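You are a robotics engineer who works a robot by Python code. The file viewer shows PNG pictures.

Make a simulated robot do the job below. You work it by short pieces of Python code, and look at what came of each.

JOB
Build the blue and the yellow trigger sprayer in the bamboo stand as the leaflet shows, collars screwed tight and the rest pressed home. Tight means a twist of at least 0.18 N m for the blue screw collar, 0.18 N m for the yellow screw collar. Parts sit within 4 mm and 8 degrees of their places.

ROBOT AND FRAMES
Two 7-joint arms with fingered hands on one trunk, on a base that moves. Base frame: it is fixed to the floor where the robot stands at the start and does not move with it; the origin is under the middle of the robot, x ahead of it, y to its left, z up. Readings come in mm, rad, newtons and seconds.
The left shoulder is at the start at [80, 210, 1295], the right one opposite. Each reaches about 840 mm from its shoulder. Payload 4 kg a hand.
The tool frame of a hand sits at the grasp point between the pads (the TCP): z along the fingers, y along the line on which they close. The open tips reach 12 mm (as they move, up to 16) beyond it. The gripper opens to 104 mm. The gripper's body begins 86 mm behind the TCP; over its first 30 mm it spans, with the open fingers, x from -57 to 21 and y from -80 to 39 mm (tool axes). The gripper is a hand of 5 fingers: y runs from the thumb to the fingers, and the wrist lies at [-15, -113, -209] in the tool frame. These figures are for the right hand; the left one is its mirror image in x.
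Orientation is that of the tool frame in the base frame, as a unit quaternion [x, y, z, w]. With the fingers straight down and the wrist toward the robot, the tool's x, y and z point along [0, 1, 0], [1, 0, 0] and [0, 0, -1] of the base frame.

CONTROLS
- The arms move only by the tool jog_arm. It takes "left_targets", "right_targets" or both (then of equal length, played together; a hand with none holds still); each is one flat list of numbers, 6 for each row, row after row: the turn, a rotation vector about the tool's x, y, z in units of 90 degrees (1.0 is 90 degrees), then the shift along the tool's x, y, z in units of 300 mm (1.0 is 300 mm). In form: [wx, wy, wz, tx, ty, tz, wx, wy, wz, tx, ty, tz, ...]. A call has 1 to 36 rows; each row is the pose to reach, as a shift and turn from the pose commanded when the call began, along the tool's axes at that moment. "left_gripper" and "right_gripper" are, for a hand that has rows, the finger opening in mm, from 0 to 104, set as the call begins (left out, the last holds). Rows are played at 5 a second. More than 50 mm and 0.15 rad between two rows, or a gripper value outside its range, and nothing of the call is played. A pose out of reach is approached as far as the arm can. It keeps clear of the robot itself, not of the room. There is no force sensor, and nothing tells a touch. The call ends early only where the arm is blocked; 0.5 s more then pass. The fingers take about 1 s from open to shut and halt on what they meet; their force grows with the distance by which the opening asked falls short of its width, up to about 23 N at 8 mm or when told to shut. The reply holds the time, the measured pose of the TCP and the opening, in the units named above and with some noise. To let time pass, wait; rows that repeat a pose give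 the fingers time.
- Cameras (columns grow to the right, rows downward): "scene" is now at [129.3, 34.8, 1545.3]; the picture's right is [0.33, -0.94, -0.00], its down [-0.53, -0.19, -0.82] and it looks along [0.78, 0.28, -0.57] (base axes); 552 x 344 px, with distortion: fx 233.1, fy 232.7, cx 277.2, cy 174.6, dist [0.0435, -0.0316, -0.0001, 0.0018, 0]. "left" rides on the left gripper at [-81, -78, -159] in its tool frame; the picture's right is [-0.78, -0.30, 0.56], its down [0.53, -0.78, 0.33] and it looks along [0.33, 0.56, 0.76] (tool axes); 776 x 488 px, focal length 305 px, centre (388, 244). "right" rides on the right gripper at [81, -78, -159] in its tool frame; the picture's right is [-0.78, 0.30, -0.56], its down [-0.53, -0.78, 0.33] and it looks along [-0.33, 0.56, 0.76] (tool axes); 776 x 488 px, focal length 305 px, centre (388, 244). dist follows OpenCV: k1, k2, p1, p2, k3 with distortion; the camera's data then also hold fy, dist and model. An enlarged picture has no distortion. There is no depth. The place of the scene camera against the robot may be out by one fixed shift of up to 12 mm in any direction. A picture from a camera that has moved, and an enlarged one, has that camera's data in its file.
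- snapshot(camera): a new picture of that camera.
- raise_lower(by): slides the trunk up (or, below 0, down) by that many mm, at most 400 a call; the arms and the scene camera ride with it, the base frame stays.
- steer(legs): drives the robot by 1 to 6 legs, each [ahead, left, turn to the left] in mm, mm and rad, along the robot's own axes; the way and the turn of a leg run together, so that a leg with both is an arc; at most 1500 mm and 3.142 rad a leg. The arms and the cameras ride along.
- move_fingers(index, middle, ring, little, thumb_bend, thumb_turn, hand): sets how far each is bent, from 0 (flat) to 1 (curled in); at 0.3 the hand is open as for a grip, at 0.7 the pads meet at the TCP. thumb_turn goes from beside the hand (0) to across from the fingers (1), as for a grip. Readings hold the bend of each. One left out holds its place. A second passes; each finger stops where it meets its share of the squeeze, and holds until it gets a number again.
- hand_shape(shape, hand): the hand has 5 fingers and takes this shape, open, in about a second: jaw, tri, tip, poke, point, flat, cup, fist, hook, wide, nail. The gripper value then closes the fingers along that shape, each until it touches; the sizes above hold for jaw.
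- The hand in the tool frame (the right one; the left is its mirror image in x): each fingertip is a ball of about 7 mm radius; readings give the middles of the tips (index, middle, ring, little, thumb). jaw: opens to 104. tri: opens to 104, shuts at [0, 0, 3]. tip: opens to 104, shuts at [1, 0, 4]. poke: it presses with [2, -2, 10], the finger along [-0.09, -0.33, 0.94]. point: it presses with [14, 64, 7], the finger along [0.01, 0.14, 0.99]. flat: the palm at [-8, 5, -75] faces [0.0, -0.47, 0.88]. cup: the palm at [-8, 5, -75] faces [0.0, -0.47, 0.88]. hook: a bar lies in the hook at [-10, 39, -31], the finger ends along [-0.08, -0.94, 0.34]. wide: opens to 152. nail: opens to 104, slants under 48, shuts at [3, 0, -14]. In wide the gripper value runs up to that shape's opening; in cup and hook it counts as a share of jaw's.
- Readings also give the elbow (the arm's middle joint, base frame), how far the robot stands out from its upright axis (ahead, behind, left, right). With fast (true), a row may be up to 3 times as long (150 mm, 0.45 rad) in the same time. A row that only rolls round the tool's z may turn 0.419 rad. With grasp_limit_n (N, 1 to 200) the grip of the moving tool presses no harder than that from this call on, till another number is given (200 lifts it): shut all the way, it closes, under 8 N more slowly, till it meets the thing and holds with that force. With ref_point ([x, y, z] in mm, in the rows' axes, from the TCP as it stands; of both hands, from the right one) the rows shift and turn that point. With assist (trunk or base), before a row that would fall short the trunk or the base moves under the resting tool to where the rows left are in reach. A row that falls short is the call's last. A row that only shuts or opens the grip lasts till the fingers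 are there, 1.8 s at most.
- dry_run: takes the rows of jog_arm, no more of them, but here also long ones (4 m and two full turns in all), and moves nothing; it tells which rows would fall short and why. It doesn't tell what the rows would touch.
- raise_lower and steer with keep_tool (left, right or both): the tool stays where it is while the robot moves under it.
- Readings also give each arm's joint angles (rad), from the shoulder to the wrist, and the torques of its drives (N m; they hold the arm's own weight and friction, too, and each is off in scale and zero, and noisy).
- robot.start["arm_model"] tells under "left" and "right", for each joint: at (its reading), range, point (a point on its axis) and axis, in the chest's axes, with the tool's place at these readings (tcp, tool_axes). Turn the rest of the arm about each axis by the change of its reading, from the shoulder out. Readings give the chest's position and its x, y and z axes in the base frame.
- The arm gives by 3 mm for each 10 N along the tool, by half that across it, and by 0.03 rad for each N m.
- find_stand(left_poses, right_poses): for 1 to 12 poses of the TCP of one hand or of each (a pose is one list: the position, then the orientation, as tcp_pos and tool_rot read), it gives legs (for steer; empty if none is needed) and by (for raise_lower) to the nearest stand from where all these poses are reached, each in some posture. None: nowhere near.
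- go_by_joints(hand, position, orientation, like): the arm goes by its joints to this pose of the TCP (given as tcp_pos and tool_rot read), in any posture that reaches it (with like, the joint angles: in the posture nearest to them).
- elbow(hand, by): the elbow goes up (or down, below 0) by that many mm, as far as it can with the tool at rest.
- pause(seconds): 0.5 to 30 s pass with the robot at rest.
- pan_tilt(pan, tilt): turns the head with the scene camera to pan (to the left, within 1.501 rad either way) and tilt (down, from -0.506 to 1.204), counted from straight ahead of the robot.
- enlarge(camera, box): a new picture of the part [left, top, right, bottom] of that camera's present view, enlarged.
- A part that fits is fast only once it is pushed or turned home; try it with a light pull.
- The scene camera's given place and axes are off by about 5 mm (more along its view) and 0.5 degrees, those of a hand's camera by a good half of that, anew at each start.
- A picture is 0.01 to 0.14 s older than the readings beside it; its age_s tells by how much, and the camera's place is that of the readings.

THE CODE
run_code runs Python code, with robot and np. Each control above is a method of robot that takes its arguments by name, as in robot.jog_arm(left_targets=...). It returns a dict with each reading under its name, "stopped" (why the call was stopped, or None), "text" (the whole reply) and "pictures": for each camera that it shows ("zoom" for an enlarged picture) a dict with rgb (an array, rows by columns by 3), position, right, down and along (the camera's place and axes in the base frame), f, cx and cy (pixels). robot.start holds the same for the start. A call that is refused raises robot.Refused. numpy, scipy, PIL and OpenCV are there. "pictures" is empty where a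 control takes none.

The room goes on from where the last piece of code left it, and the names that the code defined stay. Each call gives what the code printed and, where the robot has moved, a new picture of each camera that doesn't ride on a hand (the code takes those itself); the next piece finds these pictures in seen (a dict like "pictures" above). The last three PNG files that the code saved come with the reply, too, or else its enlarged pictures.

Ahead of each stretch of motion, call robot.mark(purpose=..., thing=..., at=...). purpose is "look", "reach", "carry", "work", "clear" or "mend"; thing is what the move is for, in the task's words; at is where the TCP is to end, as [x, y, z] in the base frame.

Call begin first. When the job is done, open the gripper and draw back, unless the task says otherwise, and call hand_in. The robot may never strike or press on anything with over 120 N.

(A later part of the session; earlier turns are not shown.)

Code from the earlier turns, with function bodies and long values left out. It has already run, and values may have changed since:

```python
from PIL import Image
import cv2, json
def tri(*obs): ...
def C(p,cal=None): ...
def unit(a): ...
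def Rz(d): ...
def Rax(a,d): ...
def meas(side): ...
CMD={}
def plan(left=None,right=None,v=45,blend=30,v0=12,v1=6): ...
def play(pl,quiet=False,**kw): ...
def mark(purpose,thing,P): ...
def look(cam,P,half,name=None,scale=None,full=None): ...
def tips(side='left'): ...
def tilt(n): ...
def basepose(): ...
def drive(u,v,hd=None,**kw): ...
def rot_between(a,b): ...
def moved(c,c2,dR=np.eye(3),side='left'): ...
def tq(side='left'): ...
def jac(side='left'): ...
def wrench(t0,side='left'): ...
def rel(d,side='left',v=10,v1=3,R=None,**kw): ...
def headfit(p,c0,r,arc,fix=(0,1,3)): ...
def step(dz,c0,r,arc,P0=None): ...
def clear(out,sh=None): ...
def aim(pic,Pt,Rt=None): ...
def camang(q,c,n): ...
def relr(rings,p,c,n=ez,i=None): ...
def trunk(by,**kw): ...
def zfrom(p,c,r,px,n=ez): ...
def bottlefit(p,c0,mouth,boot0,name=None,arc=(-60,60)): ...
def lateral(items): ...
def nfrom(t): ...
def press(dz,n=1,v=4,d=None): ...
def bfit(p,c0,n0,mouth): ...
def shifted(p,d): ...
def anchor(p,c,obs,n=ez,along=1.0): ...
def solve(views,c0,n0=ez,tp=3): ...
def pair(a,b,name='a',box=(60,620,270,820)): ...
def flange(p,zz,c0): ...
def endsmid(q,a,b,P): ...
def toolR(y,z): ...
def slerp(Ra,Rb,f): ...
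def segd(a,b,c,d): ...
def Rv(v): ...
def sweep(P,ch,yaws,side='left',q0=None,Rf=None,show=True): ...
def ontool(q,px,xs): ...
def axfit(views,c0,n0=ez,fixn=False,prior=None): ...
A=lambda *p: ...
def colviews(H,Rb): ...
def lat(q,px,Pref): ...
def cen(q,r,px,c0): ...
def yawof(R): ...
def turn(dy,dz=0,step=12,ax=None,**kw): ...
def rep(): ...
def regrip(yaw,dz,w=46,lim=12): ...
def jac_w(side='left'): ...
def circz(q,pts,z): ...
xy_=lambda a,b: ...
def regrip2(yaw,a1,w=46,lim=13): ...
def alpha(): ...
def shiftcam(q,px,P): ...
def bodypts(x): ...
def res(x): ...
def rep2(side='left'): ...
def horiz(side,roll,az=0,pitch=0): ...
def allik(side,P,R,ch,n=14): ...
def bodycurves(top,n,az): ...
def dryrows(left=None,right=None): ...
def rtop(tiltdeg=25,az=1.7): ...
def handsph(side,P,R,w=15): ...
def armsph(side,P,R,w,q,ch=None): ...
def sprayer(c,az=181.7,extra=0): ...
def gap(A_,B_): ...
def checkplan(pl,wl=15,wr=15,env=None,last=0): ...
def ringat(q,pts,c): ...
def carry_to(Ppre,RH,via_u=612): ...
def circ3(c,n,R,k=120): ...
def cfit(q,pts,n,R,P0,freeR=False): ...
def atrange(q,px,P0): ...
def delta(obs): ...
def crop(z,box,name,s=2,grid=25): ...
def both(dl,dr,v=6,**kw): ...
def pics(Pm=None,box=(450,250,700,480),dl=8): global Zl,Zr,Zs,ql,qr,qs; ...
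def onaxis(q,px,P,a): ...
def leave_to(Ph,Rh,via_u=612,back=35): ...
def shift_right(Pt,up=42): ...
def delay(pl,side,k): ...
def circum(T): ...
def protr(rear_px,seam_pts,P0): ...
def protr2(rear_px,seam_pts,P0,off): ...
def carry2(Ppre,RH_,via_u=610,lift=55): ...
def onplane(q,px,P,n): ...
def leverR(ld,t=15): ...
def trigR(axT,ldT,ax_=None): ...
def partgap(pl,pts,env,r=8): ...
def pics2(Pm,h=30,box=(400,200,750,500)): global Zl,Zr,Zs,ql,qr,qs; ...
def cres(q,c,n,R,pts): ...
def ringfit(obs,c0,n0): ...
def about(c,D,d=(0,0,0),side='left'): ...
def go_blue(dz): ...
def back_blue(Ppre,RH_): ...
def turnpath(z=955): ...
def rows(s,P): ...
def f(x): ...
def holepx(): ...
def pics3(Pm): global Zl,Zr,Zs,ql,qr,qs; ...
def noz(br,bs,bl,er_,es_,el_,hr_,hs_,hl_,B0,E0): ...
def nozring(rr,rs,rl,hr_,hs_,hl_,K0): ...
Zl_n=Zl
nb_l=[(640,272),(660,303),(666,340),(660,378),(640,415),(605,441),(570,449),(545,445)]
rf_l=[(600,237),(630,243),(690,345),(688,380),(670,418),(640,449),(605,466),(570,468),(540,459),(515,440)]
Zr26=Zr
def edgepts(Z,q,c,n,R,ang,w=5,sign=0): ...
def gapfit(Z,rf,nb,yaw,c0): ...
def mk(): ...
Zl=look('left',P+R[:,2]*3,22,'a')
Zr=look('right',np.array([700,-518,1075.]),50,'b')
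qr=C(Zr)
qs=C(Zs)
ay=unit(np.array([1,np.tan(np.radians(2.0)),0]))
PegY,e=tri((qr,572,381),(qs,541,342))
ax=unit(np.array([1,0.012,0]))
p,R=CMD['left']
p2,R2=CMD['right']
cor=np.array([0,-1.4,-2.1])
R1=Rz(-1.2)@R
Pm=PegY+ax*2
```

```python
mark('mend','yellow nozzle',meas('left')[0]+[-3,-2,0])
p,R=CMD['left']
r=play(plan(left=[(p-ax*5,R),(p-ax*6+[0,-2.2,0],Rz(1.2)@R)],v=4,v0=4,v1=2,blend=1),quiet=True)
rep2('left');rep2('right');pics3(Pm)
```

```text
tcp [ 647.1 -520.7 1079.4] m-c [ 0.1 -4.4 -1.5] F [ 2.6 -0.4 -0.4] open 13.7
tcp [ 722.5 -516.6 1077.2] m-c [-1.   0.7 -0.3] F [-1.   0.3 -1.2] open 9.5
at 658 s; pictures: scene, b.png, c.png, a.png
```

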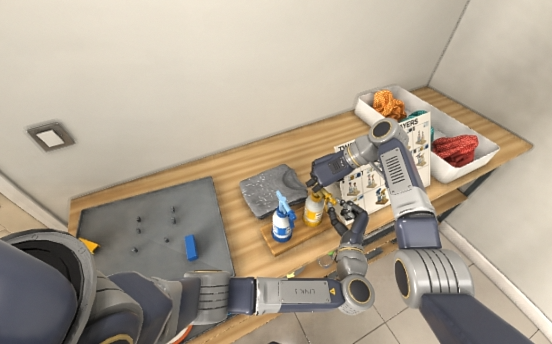

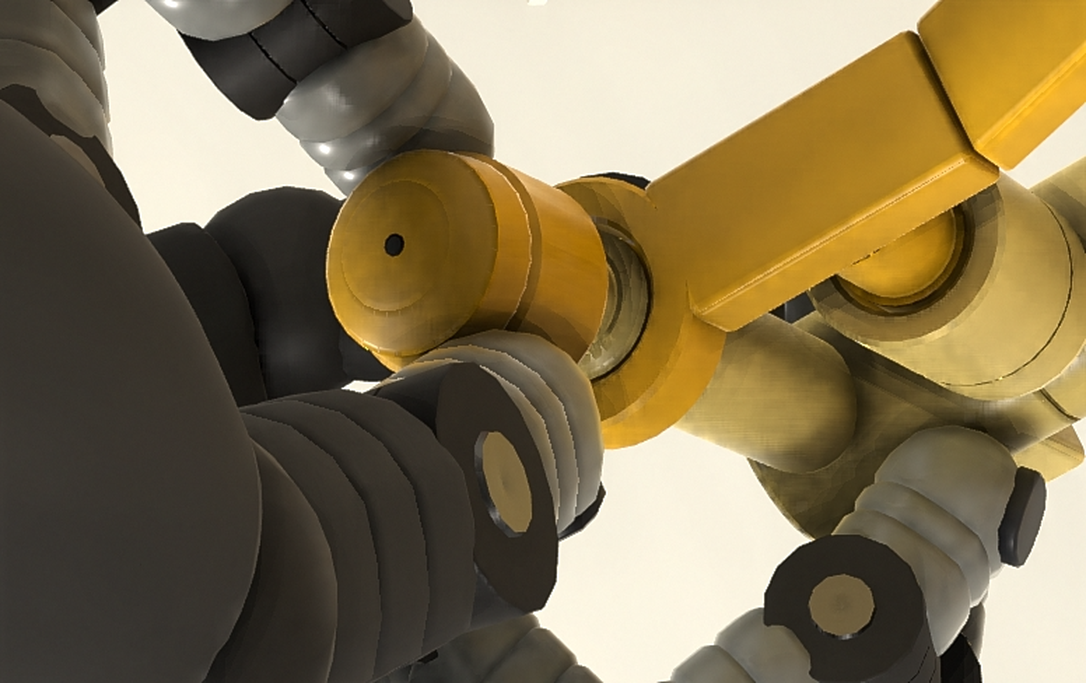

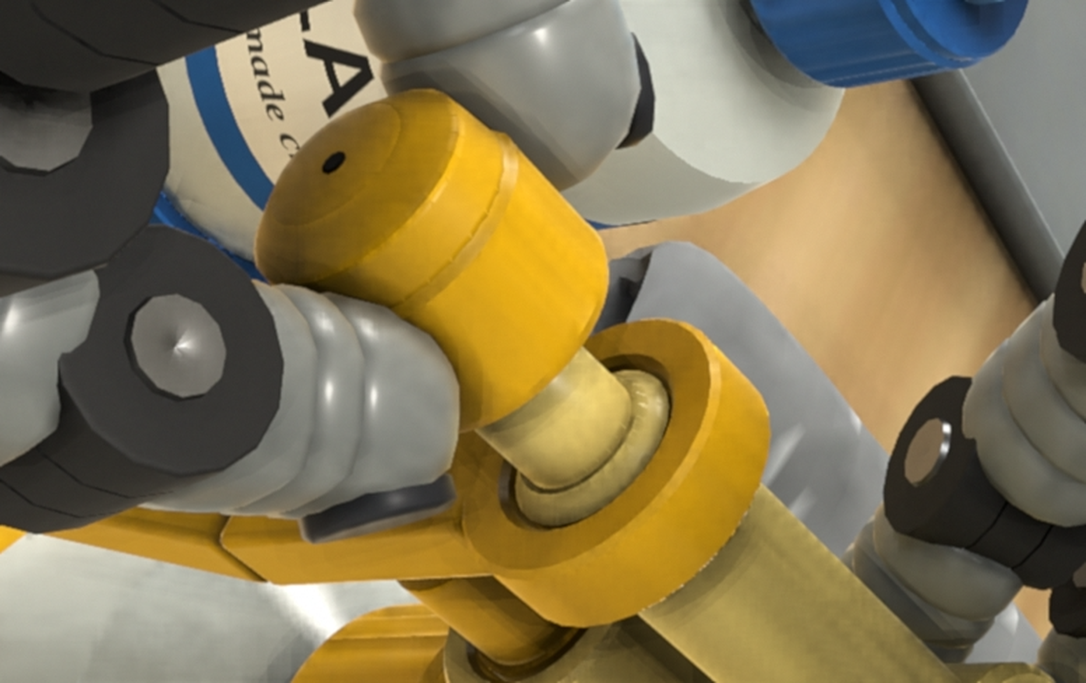

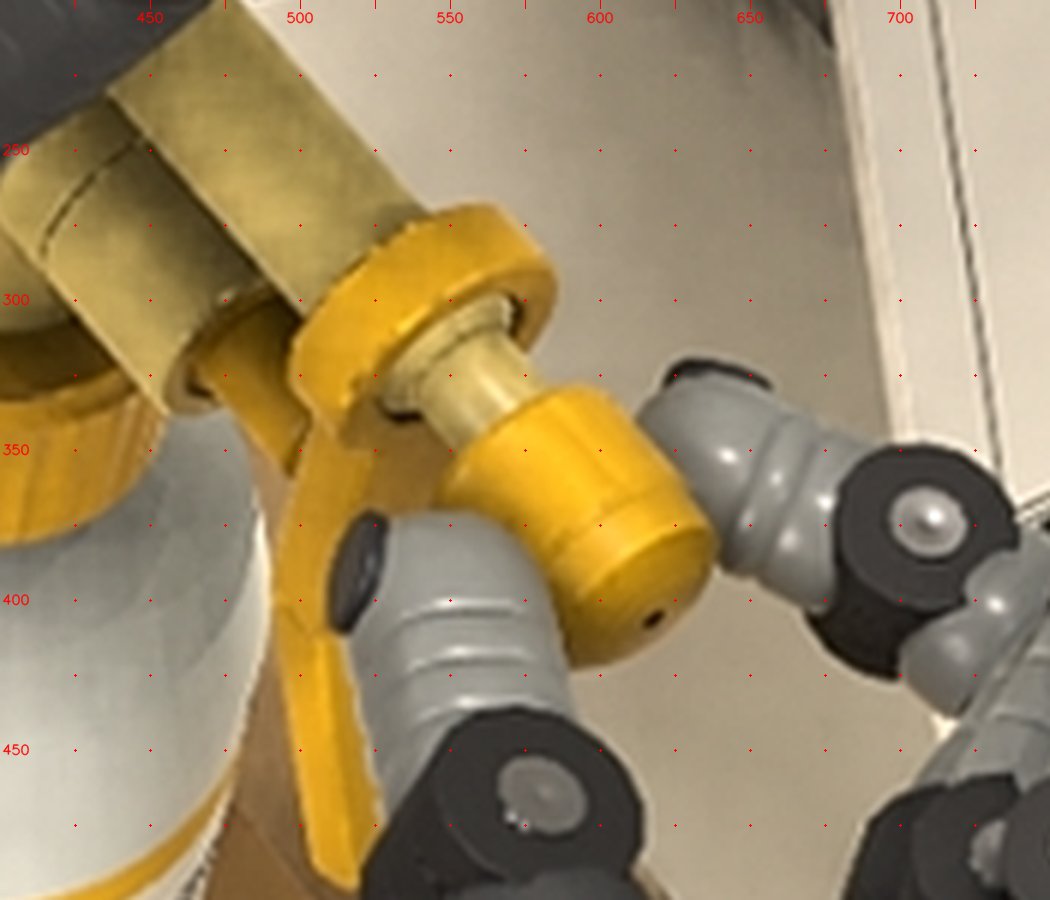

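```python
noz([(601,238),(607,280),(583,342),(530,398),(465,431)],[(547,363),(560,347),(580,332),(598,329)],[(575,205),(600,240),(607,285),(599,328),(579,362)],
    [(636,370),(668,402),(653,455),(607,501),(552,526)],[(527,330),(540,311),(558,298),(569,302)],[(606,226),(636,253),(648,295),(635,340),(597,378)],(333,162),(618,406),(394,244),PegY+ax*0+[0,-2,0],PegY+ax*10+[0,-2,0])
Z=look('right',np.array([700,-518,1075.]),45,'b');q=C(Z)
print(tips('right').round(1)[[0,1,4]])
```

```text
res [3.4, 1.2, 1.2, 4.4, 1.6, 2.9]
base->end (array([11.58, -0.72, -0.36]), array([[ 0.14, -0.19, -0.03],
       [-0.22, -0.09, -0.06],
       [ 0.08,  0.29,  0.09]]))
hole->base (array([16.25,  0.68,  0.15]), array([[ 0.06,  0.13,  0.13],
       [-0.02,  0.07, -0.05],
       [-0.05, -0.2 , -0.09]]))
hole->end (array([27.84, -0.04, -0.21]), array([[ 0.19, -0.06,  0.11],
       [-0.22, -0.02, -0.11],
       [ 0.03,  0.08,  0.  ]]))
end [ 668.5 -520.8 1077.9] [ 668.5 -520.7 1078.6] [ 669.3 -521.2 1075.4]
[[ 716.7 -504.9 1069.6]
 [ 733.1 -508.9 1078.3]
 [ 726.1 -531.9 1074.8]]
at 658 s; pictures: b.png
```

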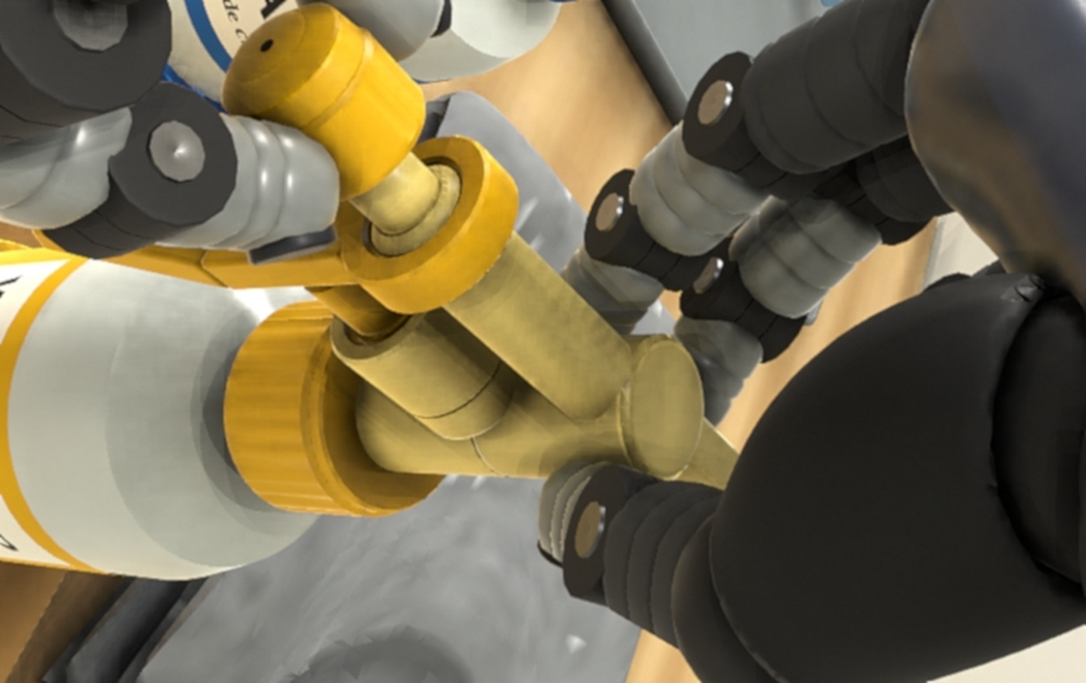

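```python
mark('work','yellow nozzle',meas('left')[0]+[8,-1,0])
ax=unit(np.array([1,0.045,0]));p,R=CMD['left'];p2,R2=CMD['right']
r=play(plan(left=[(p+[0,-1.6,-0.6],R),(p+[0,-2.2,-0.4]+ax*7,R)],right=[(p2-ax*0.5,R2)],v=2.5,v0=2,v1=2,blend=1),quiet=True)
rep2('left');rep2('right');pics3(Pm)
```

```text
tcp [ 653.9 -521.6 1079. ] m-c [-0.1 -3.4 -1.5] F [ 5.  -0.9 -0.2] open 13.8
tcp [ 723.8 -516.7 1078. ] m-c [0.8 0.6 0.5] F [-3.   0.6 -1.8] open 9.1
at 659 s; pictures: scene, b.png, c.png, a.png
```

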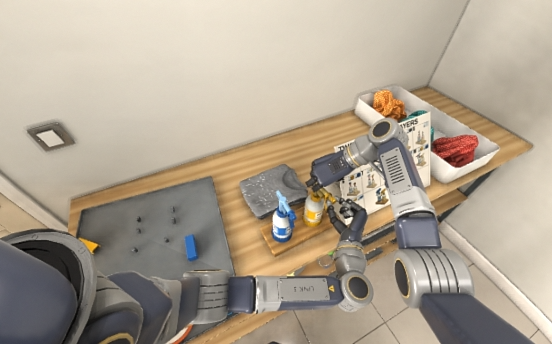

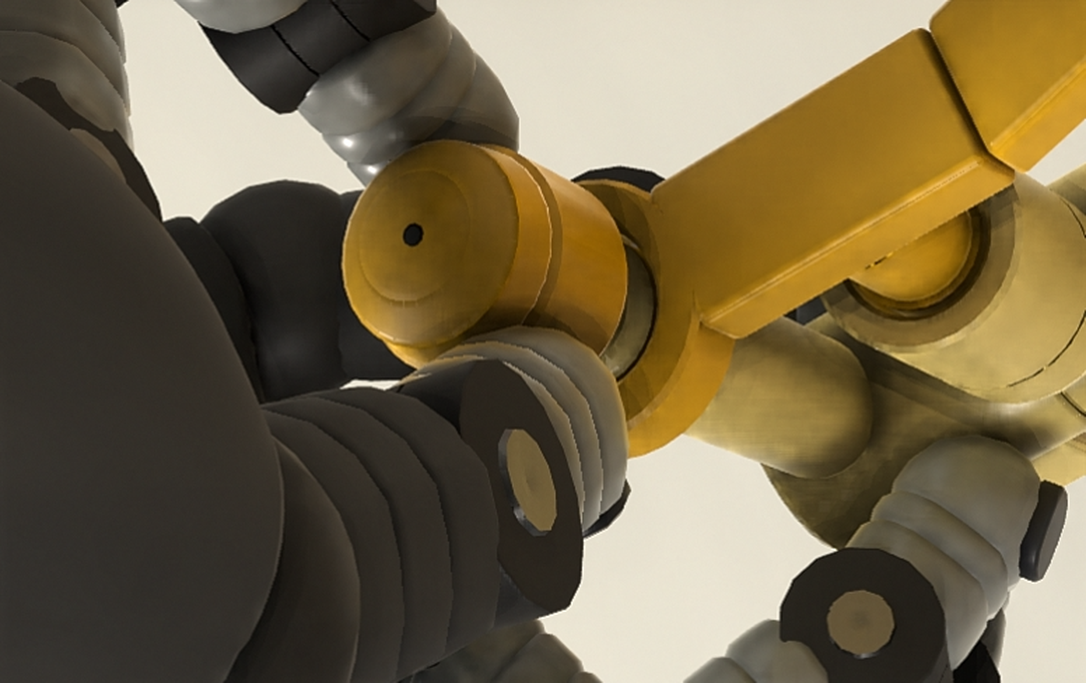

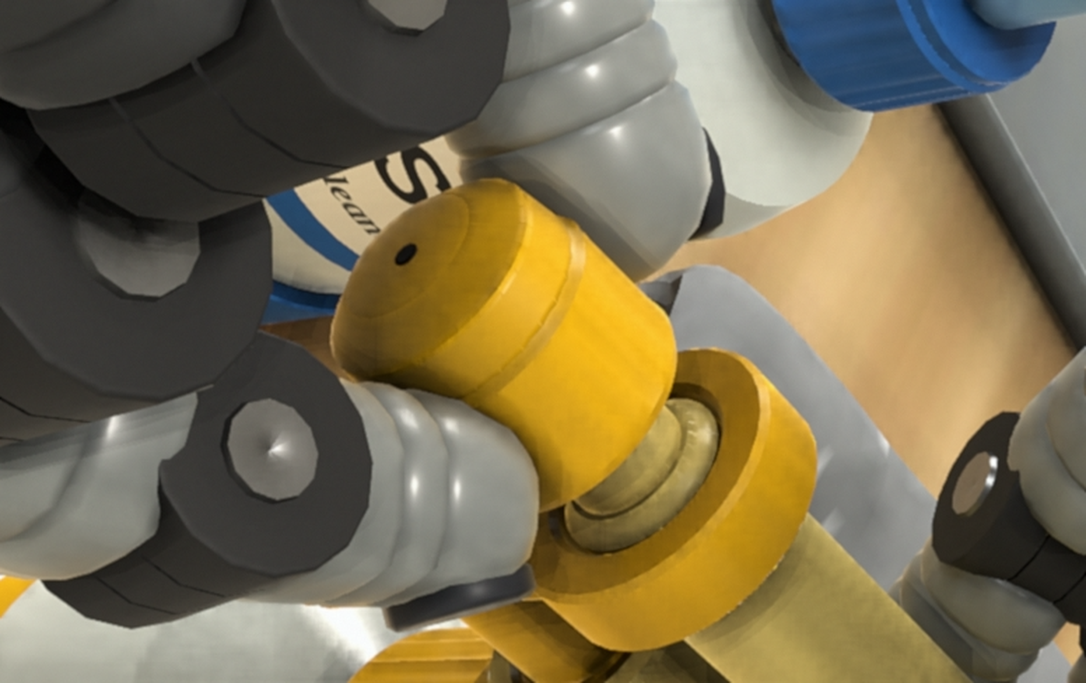

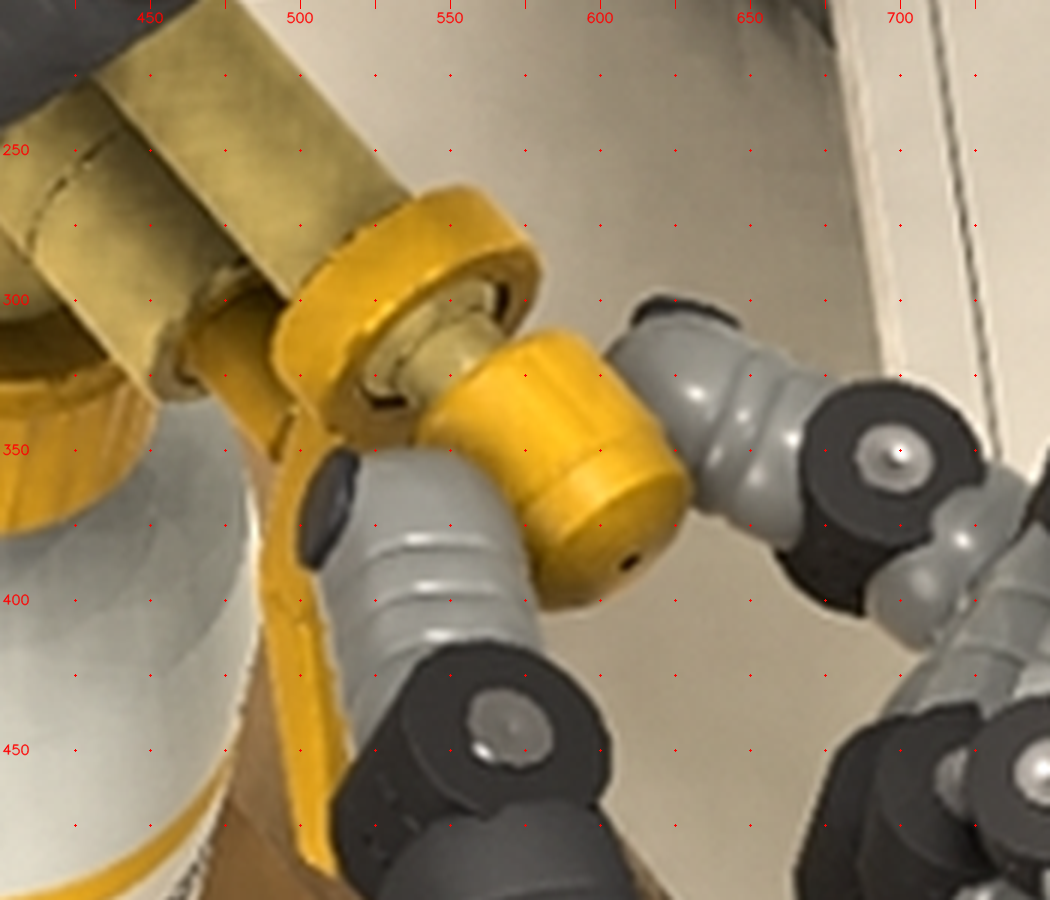

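```python
ax=unit(np.array([1,0.035,0]))
cN=np.array([658.,-522.3,1079.2]);P1,R1=about(cN,Rax(ax,10),ax*10.5+[0,1.2,-0.3]);p2,R2=CMD['right']
r=play(plan(left=[(P1,R1)],right=[(p2-ax*4.5,R2)],v=2.5,v0=2,v1=2),quiet=True)
rep2('left');rep2('right');print(tips('left').round(1)[[0,4]],tips('right').round(1)[[0,1,4]]);pics3(Pm)
```

```text
tcp [ 660.3 -521.7 1077.6] m-c [-4.2 -5.1 -2.8] F [11.9 -0.1 -0.5] open 14.3
tcp [ 721.1 -516.5 1078.2] m-c [2.6 1.  0.7] F [-9.  -1.1 -2.1] open 8.9
[[ 664.8 -534.3 1075.1]
 [ 662.4 -508.5 1078.9]] [[ 715.2 -505.1 1071.5]
 [ 729.8 -508.7 1078.6]
 [ 723.9 -532.1 1075.7]]
at 664 s; pictures: scene, b.png, c.png, a.png
```

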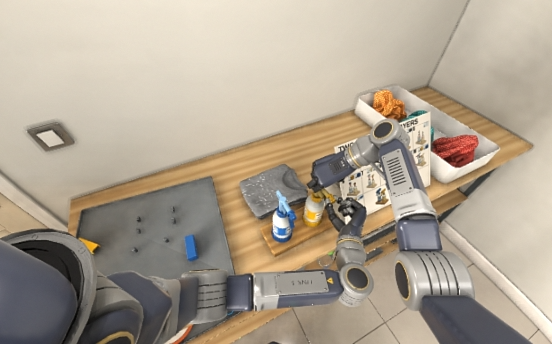

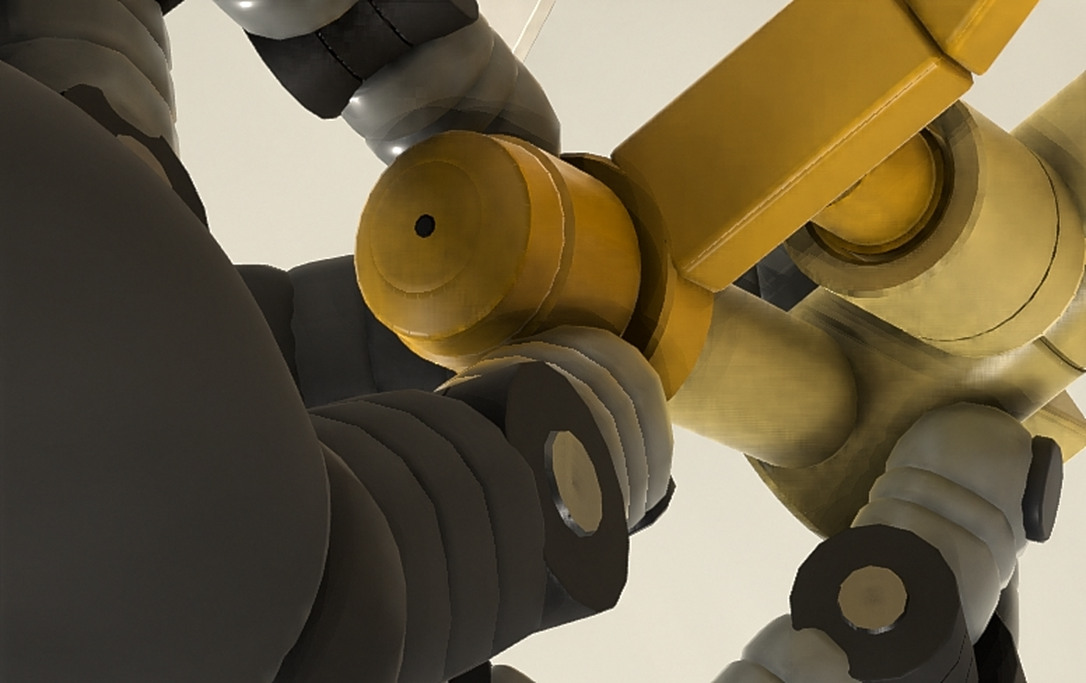

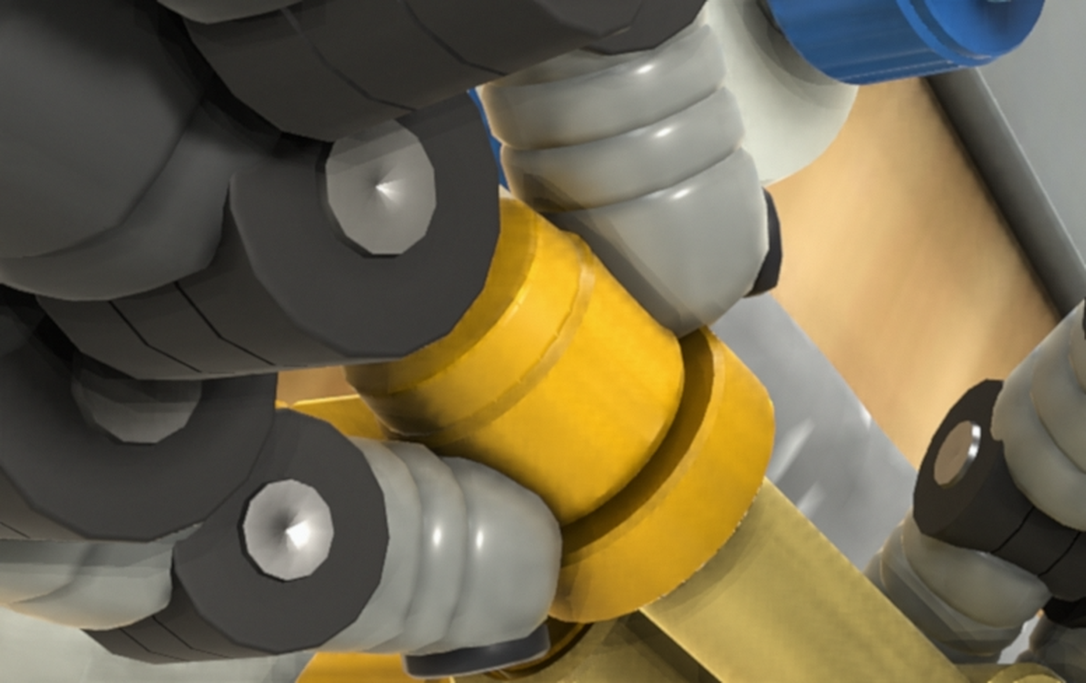

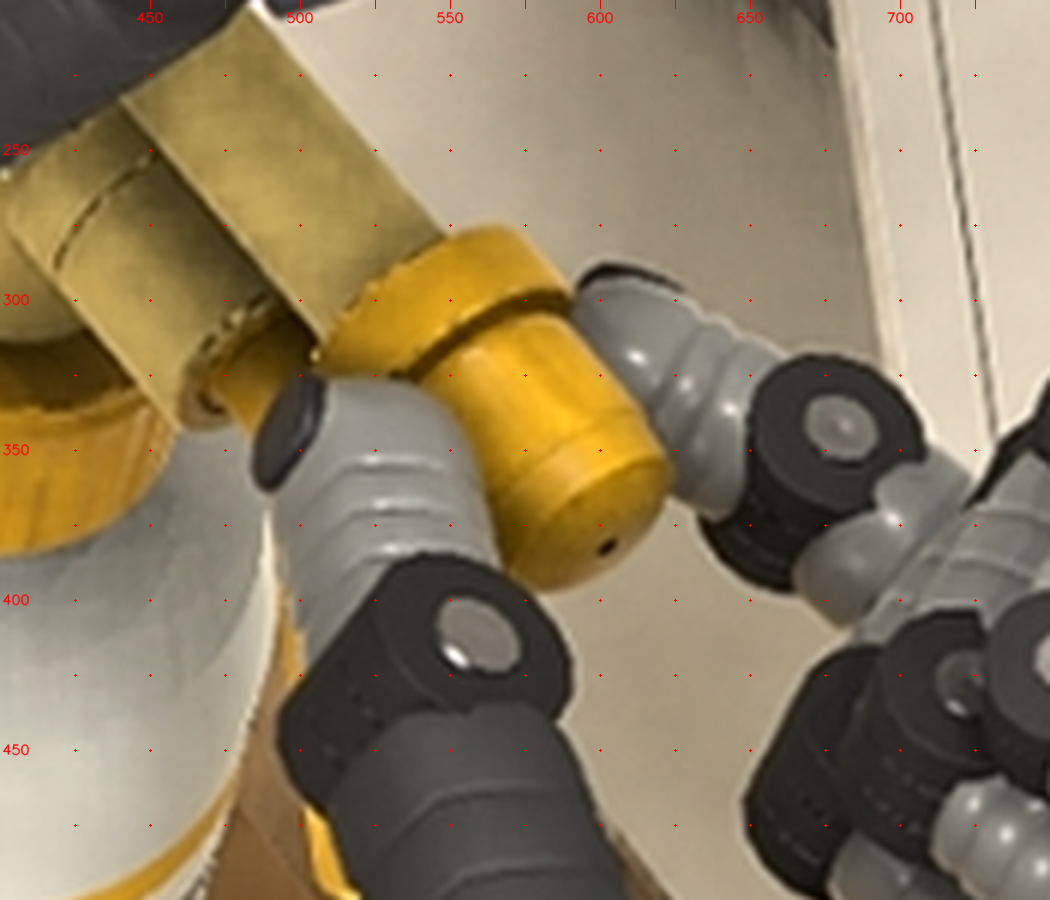

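```python
ZrY=Zr;ZlY=Zl
crop(Zr,(480,290,820,630),'a',3);crop(Zl,(480,120,780,420),'b',3)
gapfit(Zr,[(706,345),(714,385),(698,440),(660,495),(620,530),(575,560)],[(682,362),(680,400),(655,447),(615,492),(570,523)],4,np.array([667,-521.5,1078.]))
```

```text
gap 1.51 lateral 0.20 5.6 2.6 view angle 54.9
at 664 s; pictures: a.png, b.png
```

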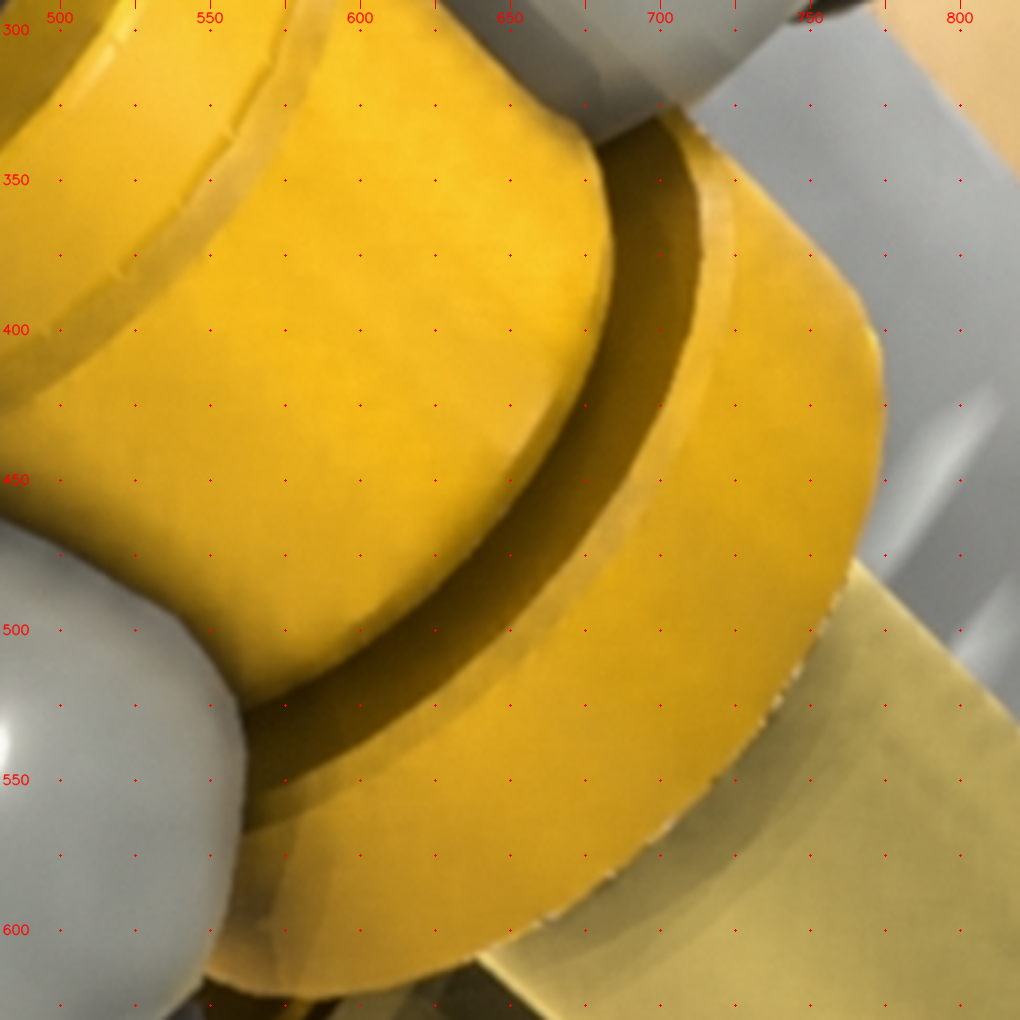

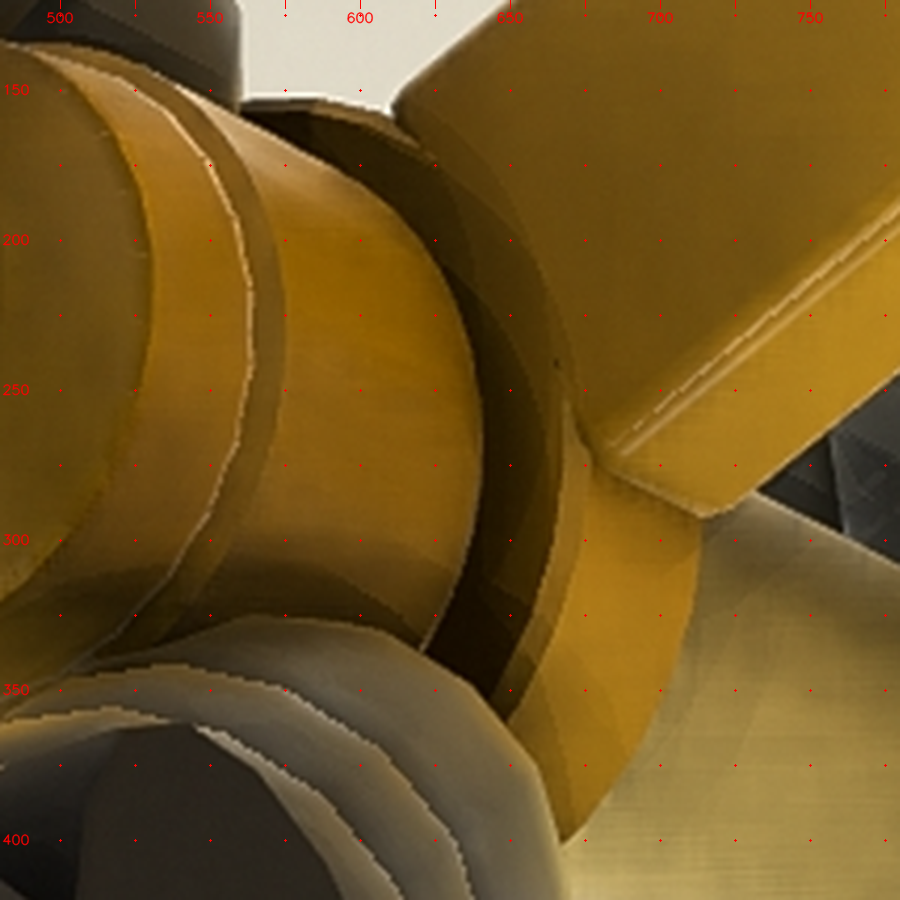

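```python
def gapman(Z,rf,nb,yaw,c0,Rn=8.85):
    q=C(Z);a0=unit(np.array([1,np.tan(np.radians(yaw)),0]))
    c,R_,r1=cfit(q,rf,a0,10.25,c0);b,R_,r2=cfit(q,nb,a0,Rn,c-a0*1.5)
    d=unit(c-q['position']);ap=a0-d*(a0@d);l=unit(np.cross(d,ap));D=c-b
    print('gap %.2f lateral %.2f'%(D@ap/(ap@ap),D@l),round(r1,1),round(r2,1),'view angle',np.degrees(np.arccos(a0@d)).round(1))
gapman(ZrY,[(706,340),(713,362),(712,385),(700,425),(680,462),(650,498),(625,520),(600,536),(575,550)],[(680,347),(684,372),(680,405),(665,438),(645,466),(620,490),(590,511),(565,524)],4,np.array([667,-521.5,1078.]))
gapman(Zr26,[(780,410),(788,450),(775,500),(735,555),(680,603),(615,624)],[(756,435),(748,478),(718,530),(665,578),(615,592)],3.5,np.array([666,-399,1080.]))
gapman(ZlY,[(665,255),(665,290),(658,325),(644,352)],[(620,195),(636,228),(641,265),(636,305),(622,337)],4,np.array([668,-521.5,1076.]))
gapman(Zl_n,rf_l,nb_l,1.2,np.array([665.7,-395.5,1078.4]))
names=['Zr0','Zr1','Zr2','Zr_a','Zr_b','Zr_c','Zr_d','Zr_e','Zt','Zt2','Zx','Zl0','Zl1','Zl2','Zb','Zb0']
tiles=[cv2.putText(cv2.resize(globals()[n]['rgb'],(272,171)).copy(),n,(4,20),0,.6,(255,0,0),2) for n in names]
Image.fromarray(np.vstack([np.hstack(tiles[i:i+4]) for i in range(0,16,4)])).save('a.png')
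```

```text
gap 1.05 lateral -0.10 0.9 1.5 view angle 55.0
gap 1.53 lateral -0.03 1.7 2.3 view angle 52.1
gap 1.52 lateral 0.42 0.9 1.0 view angle 36.4
gap 1.99 lateral -0.02 1.6 0.5 view angle 29.9
at 664 s; pictures: a.png
```

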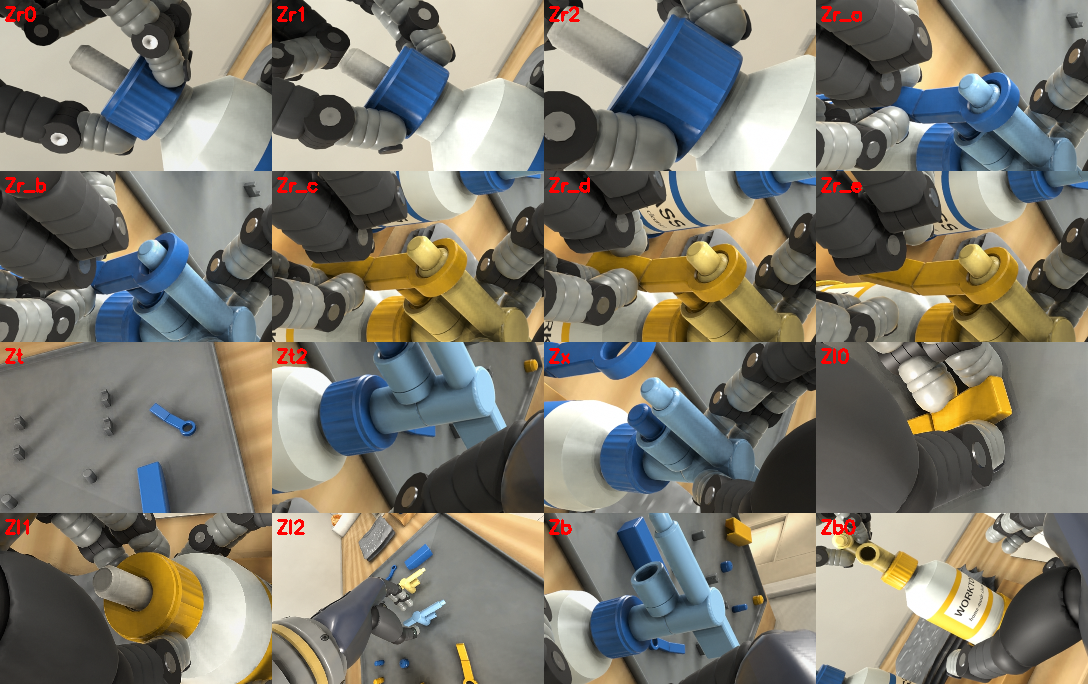

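```python
r=both(-ax*9.5+[0,0.3,0],ax*7.0,v=4,left_gripper=0,grasp_limit_n=16)
rep2('left');rep2('right');print(tips('left').round(1)[[0,4]],tips('right').round(1)[[0,1,4]]);pics3(Pm)
```

```text
tcp [ 658.5 -520.2 1077.6] m-c [ 3.5 -3.6 -2.8] F [-1.1 -1.7 -1.6] open 12.1
tcp [ 723.9 -517.5 1077.8] m-c [-1.6 -0.3  0.3] F [ 2.1  1.2 -1.3] open 9.6
[[ 662.7 -531.6 1074.5]
 [ 662.4 -506.2 1078.8]] [[ 717.6 -504.7 1070.2]
 [ 732.6 -509.7 1078.1]
 [ 725.7 -533.3 1075.7]]
at 665 s; pictures: scene, b.png, c.png, a.png
```

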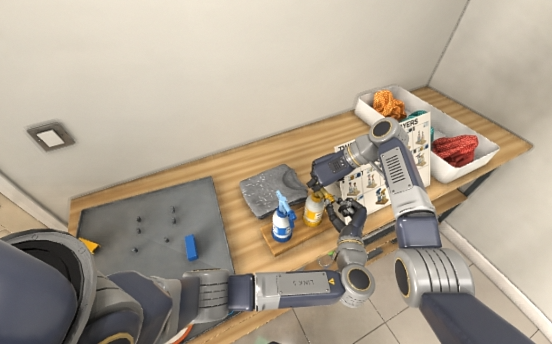

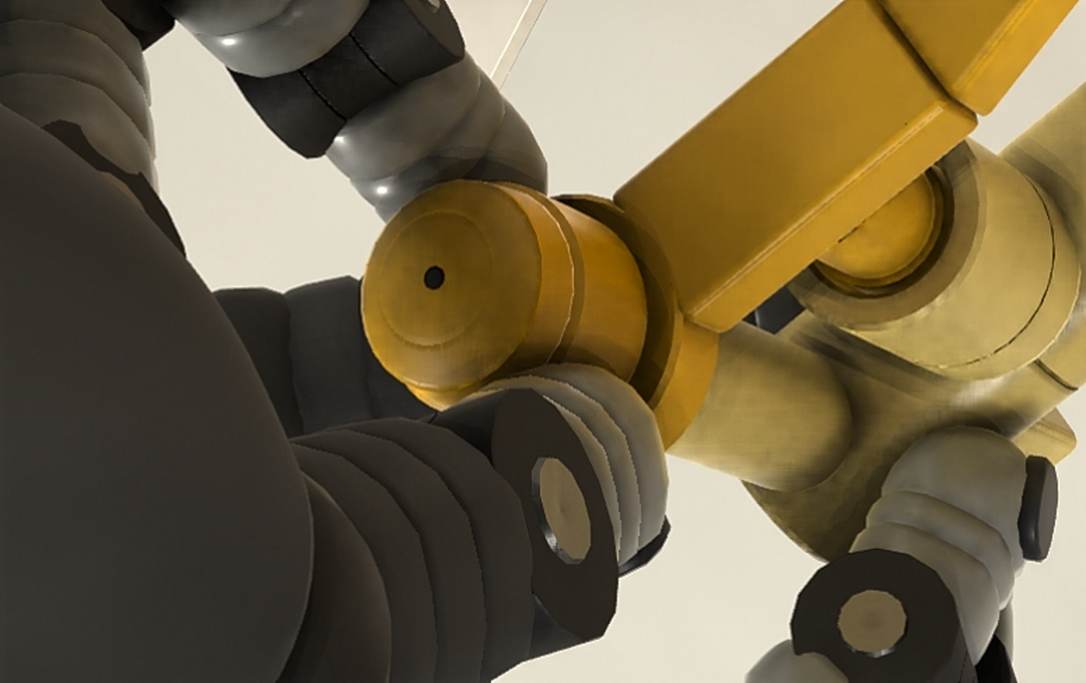

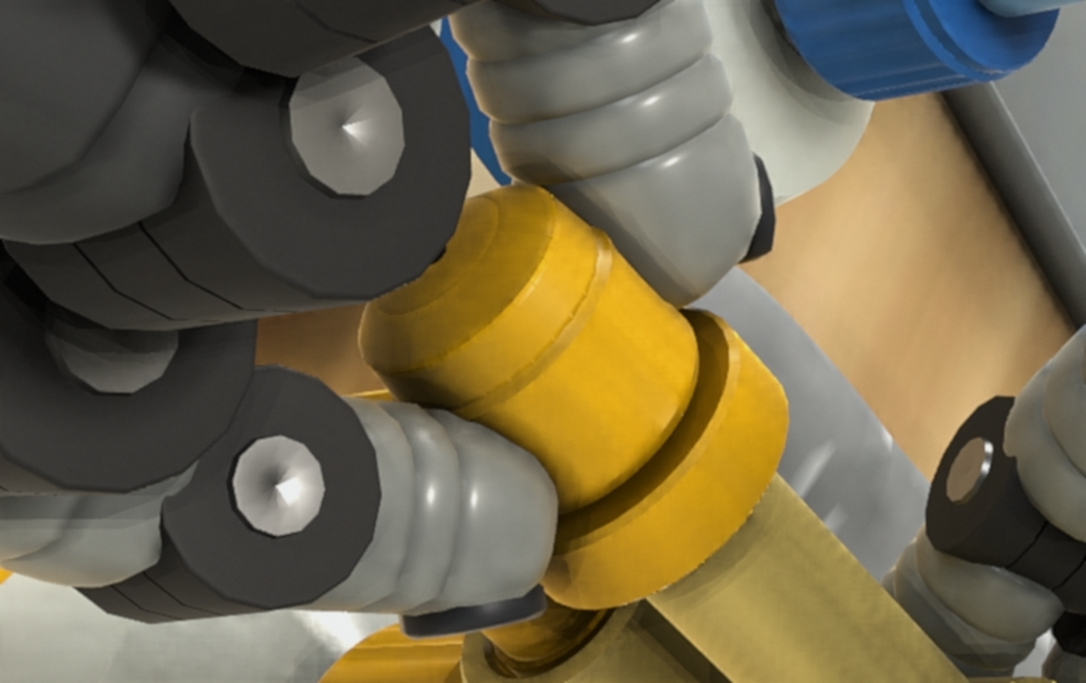

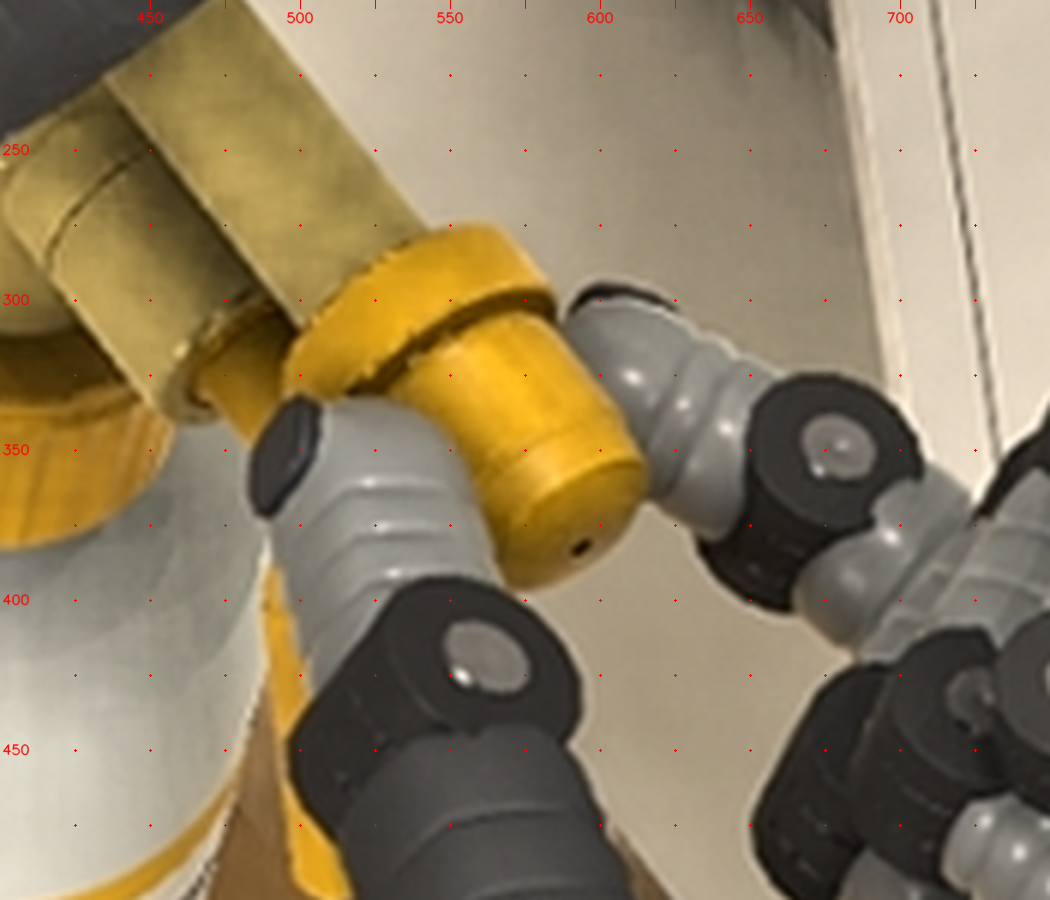

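```python
ZrY2=Zr
r=both(-ax*4.5,ax*3.5,v=3)
rep2('left');rep2('right');print(tips('left').round(1)[[0,4]],tips('right').round(1)[[0,1,4]]);pics3(Pm);ZrY7=Zr
```

```text
tcp [ 656.8 -519.  1078.4] m-c [ 6.3 -2.2 -2. ] F [-7.3 -0.9 -0.3] open 11.7
tcp [ 724.4 -517.2 1078.6] m-c [-4.6 -0.1  1.1] F [ 6.8  1.5 -2.4] open 9.2
[[ 661.5 -531.4 1075.1]
 [ 658.9 -505.7 1079.3]] [[ 716.6 -505.1 1070.4]
 [ 733.1 -509.3 1078.9]
 [ 725.2 -534.3 1075.6]]
at 665 s; pictures: scene, b.png, c.png, a.png
```

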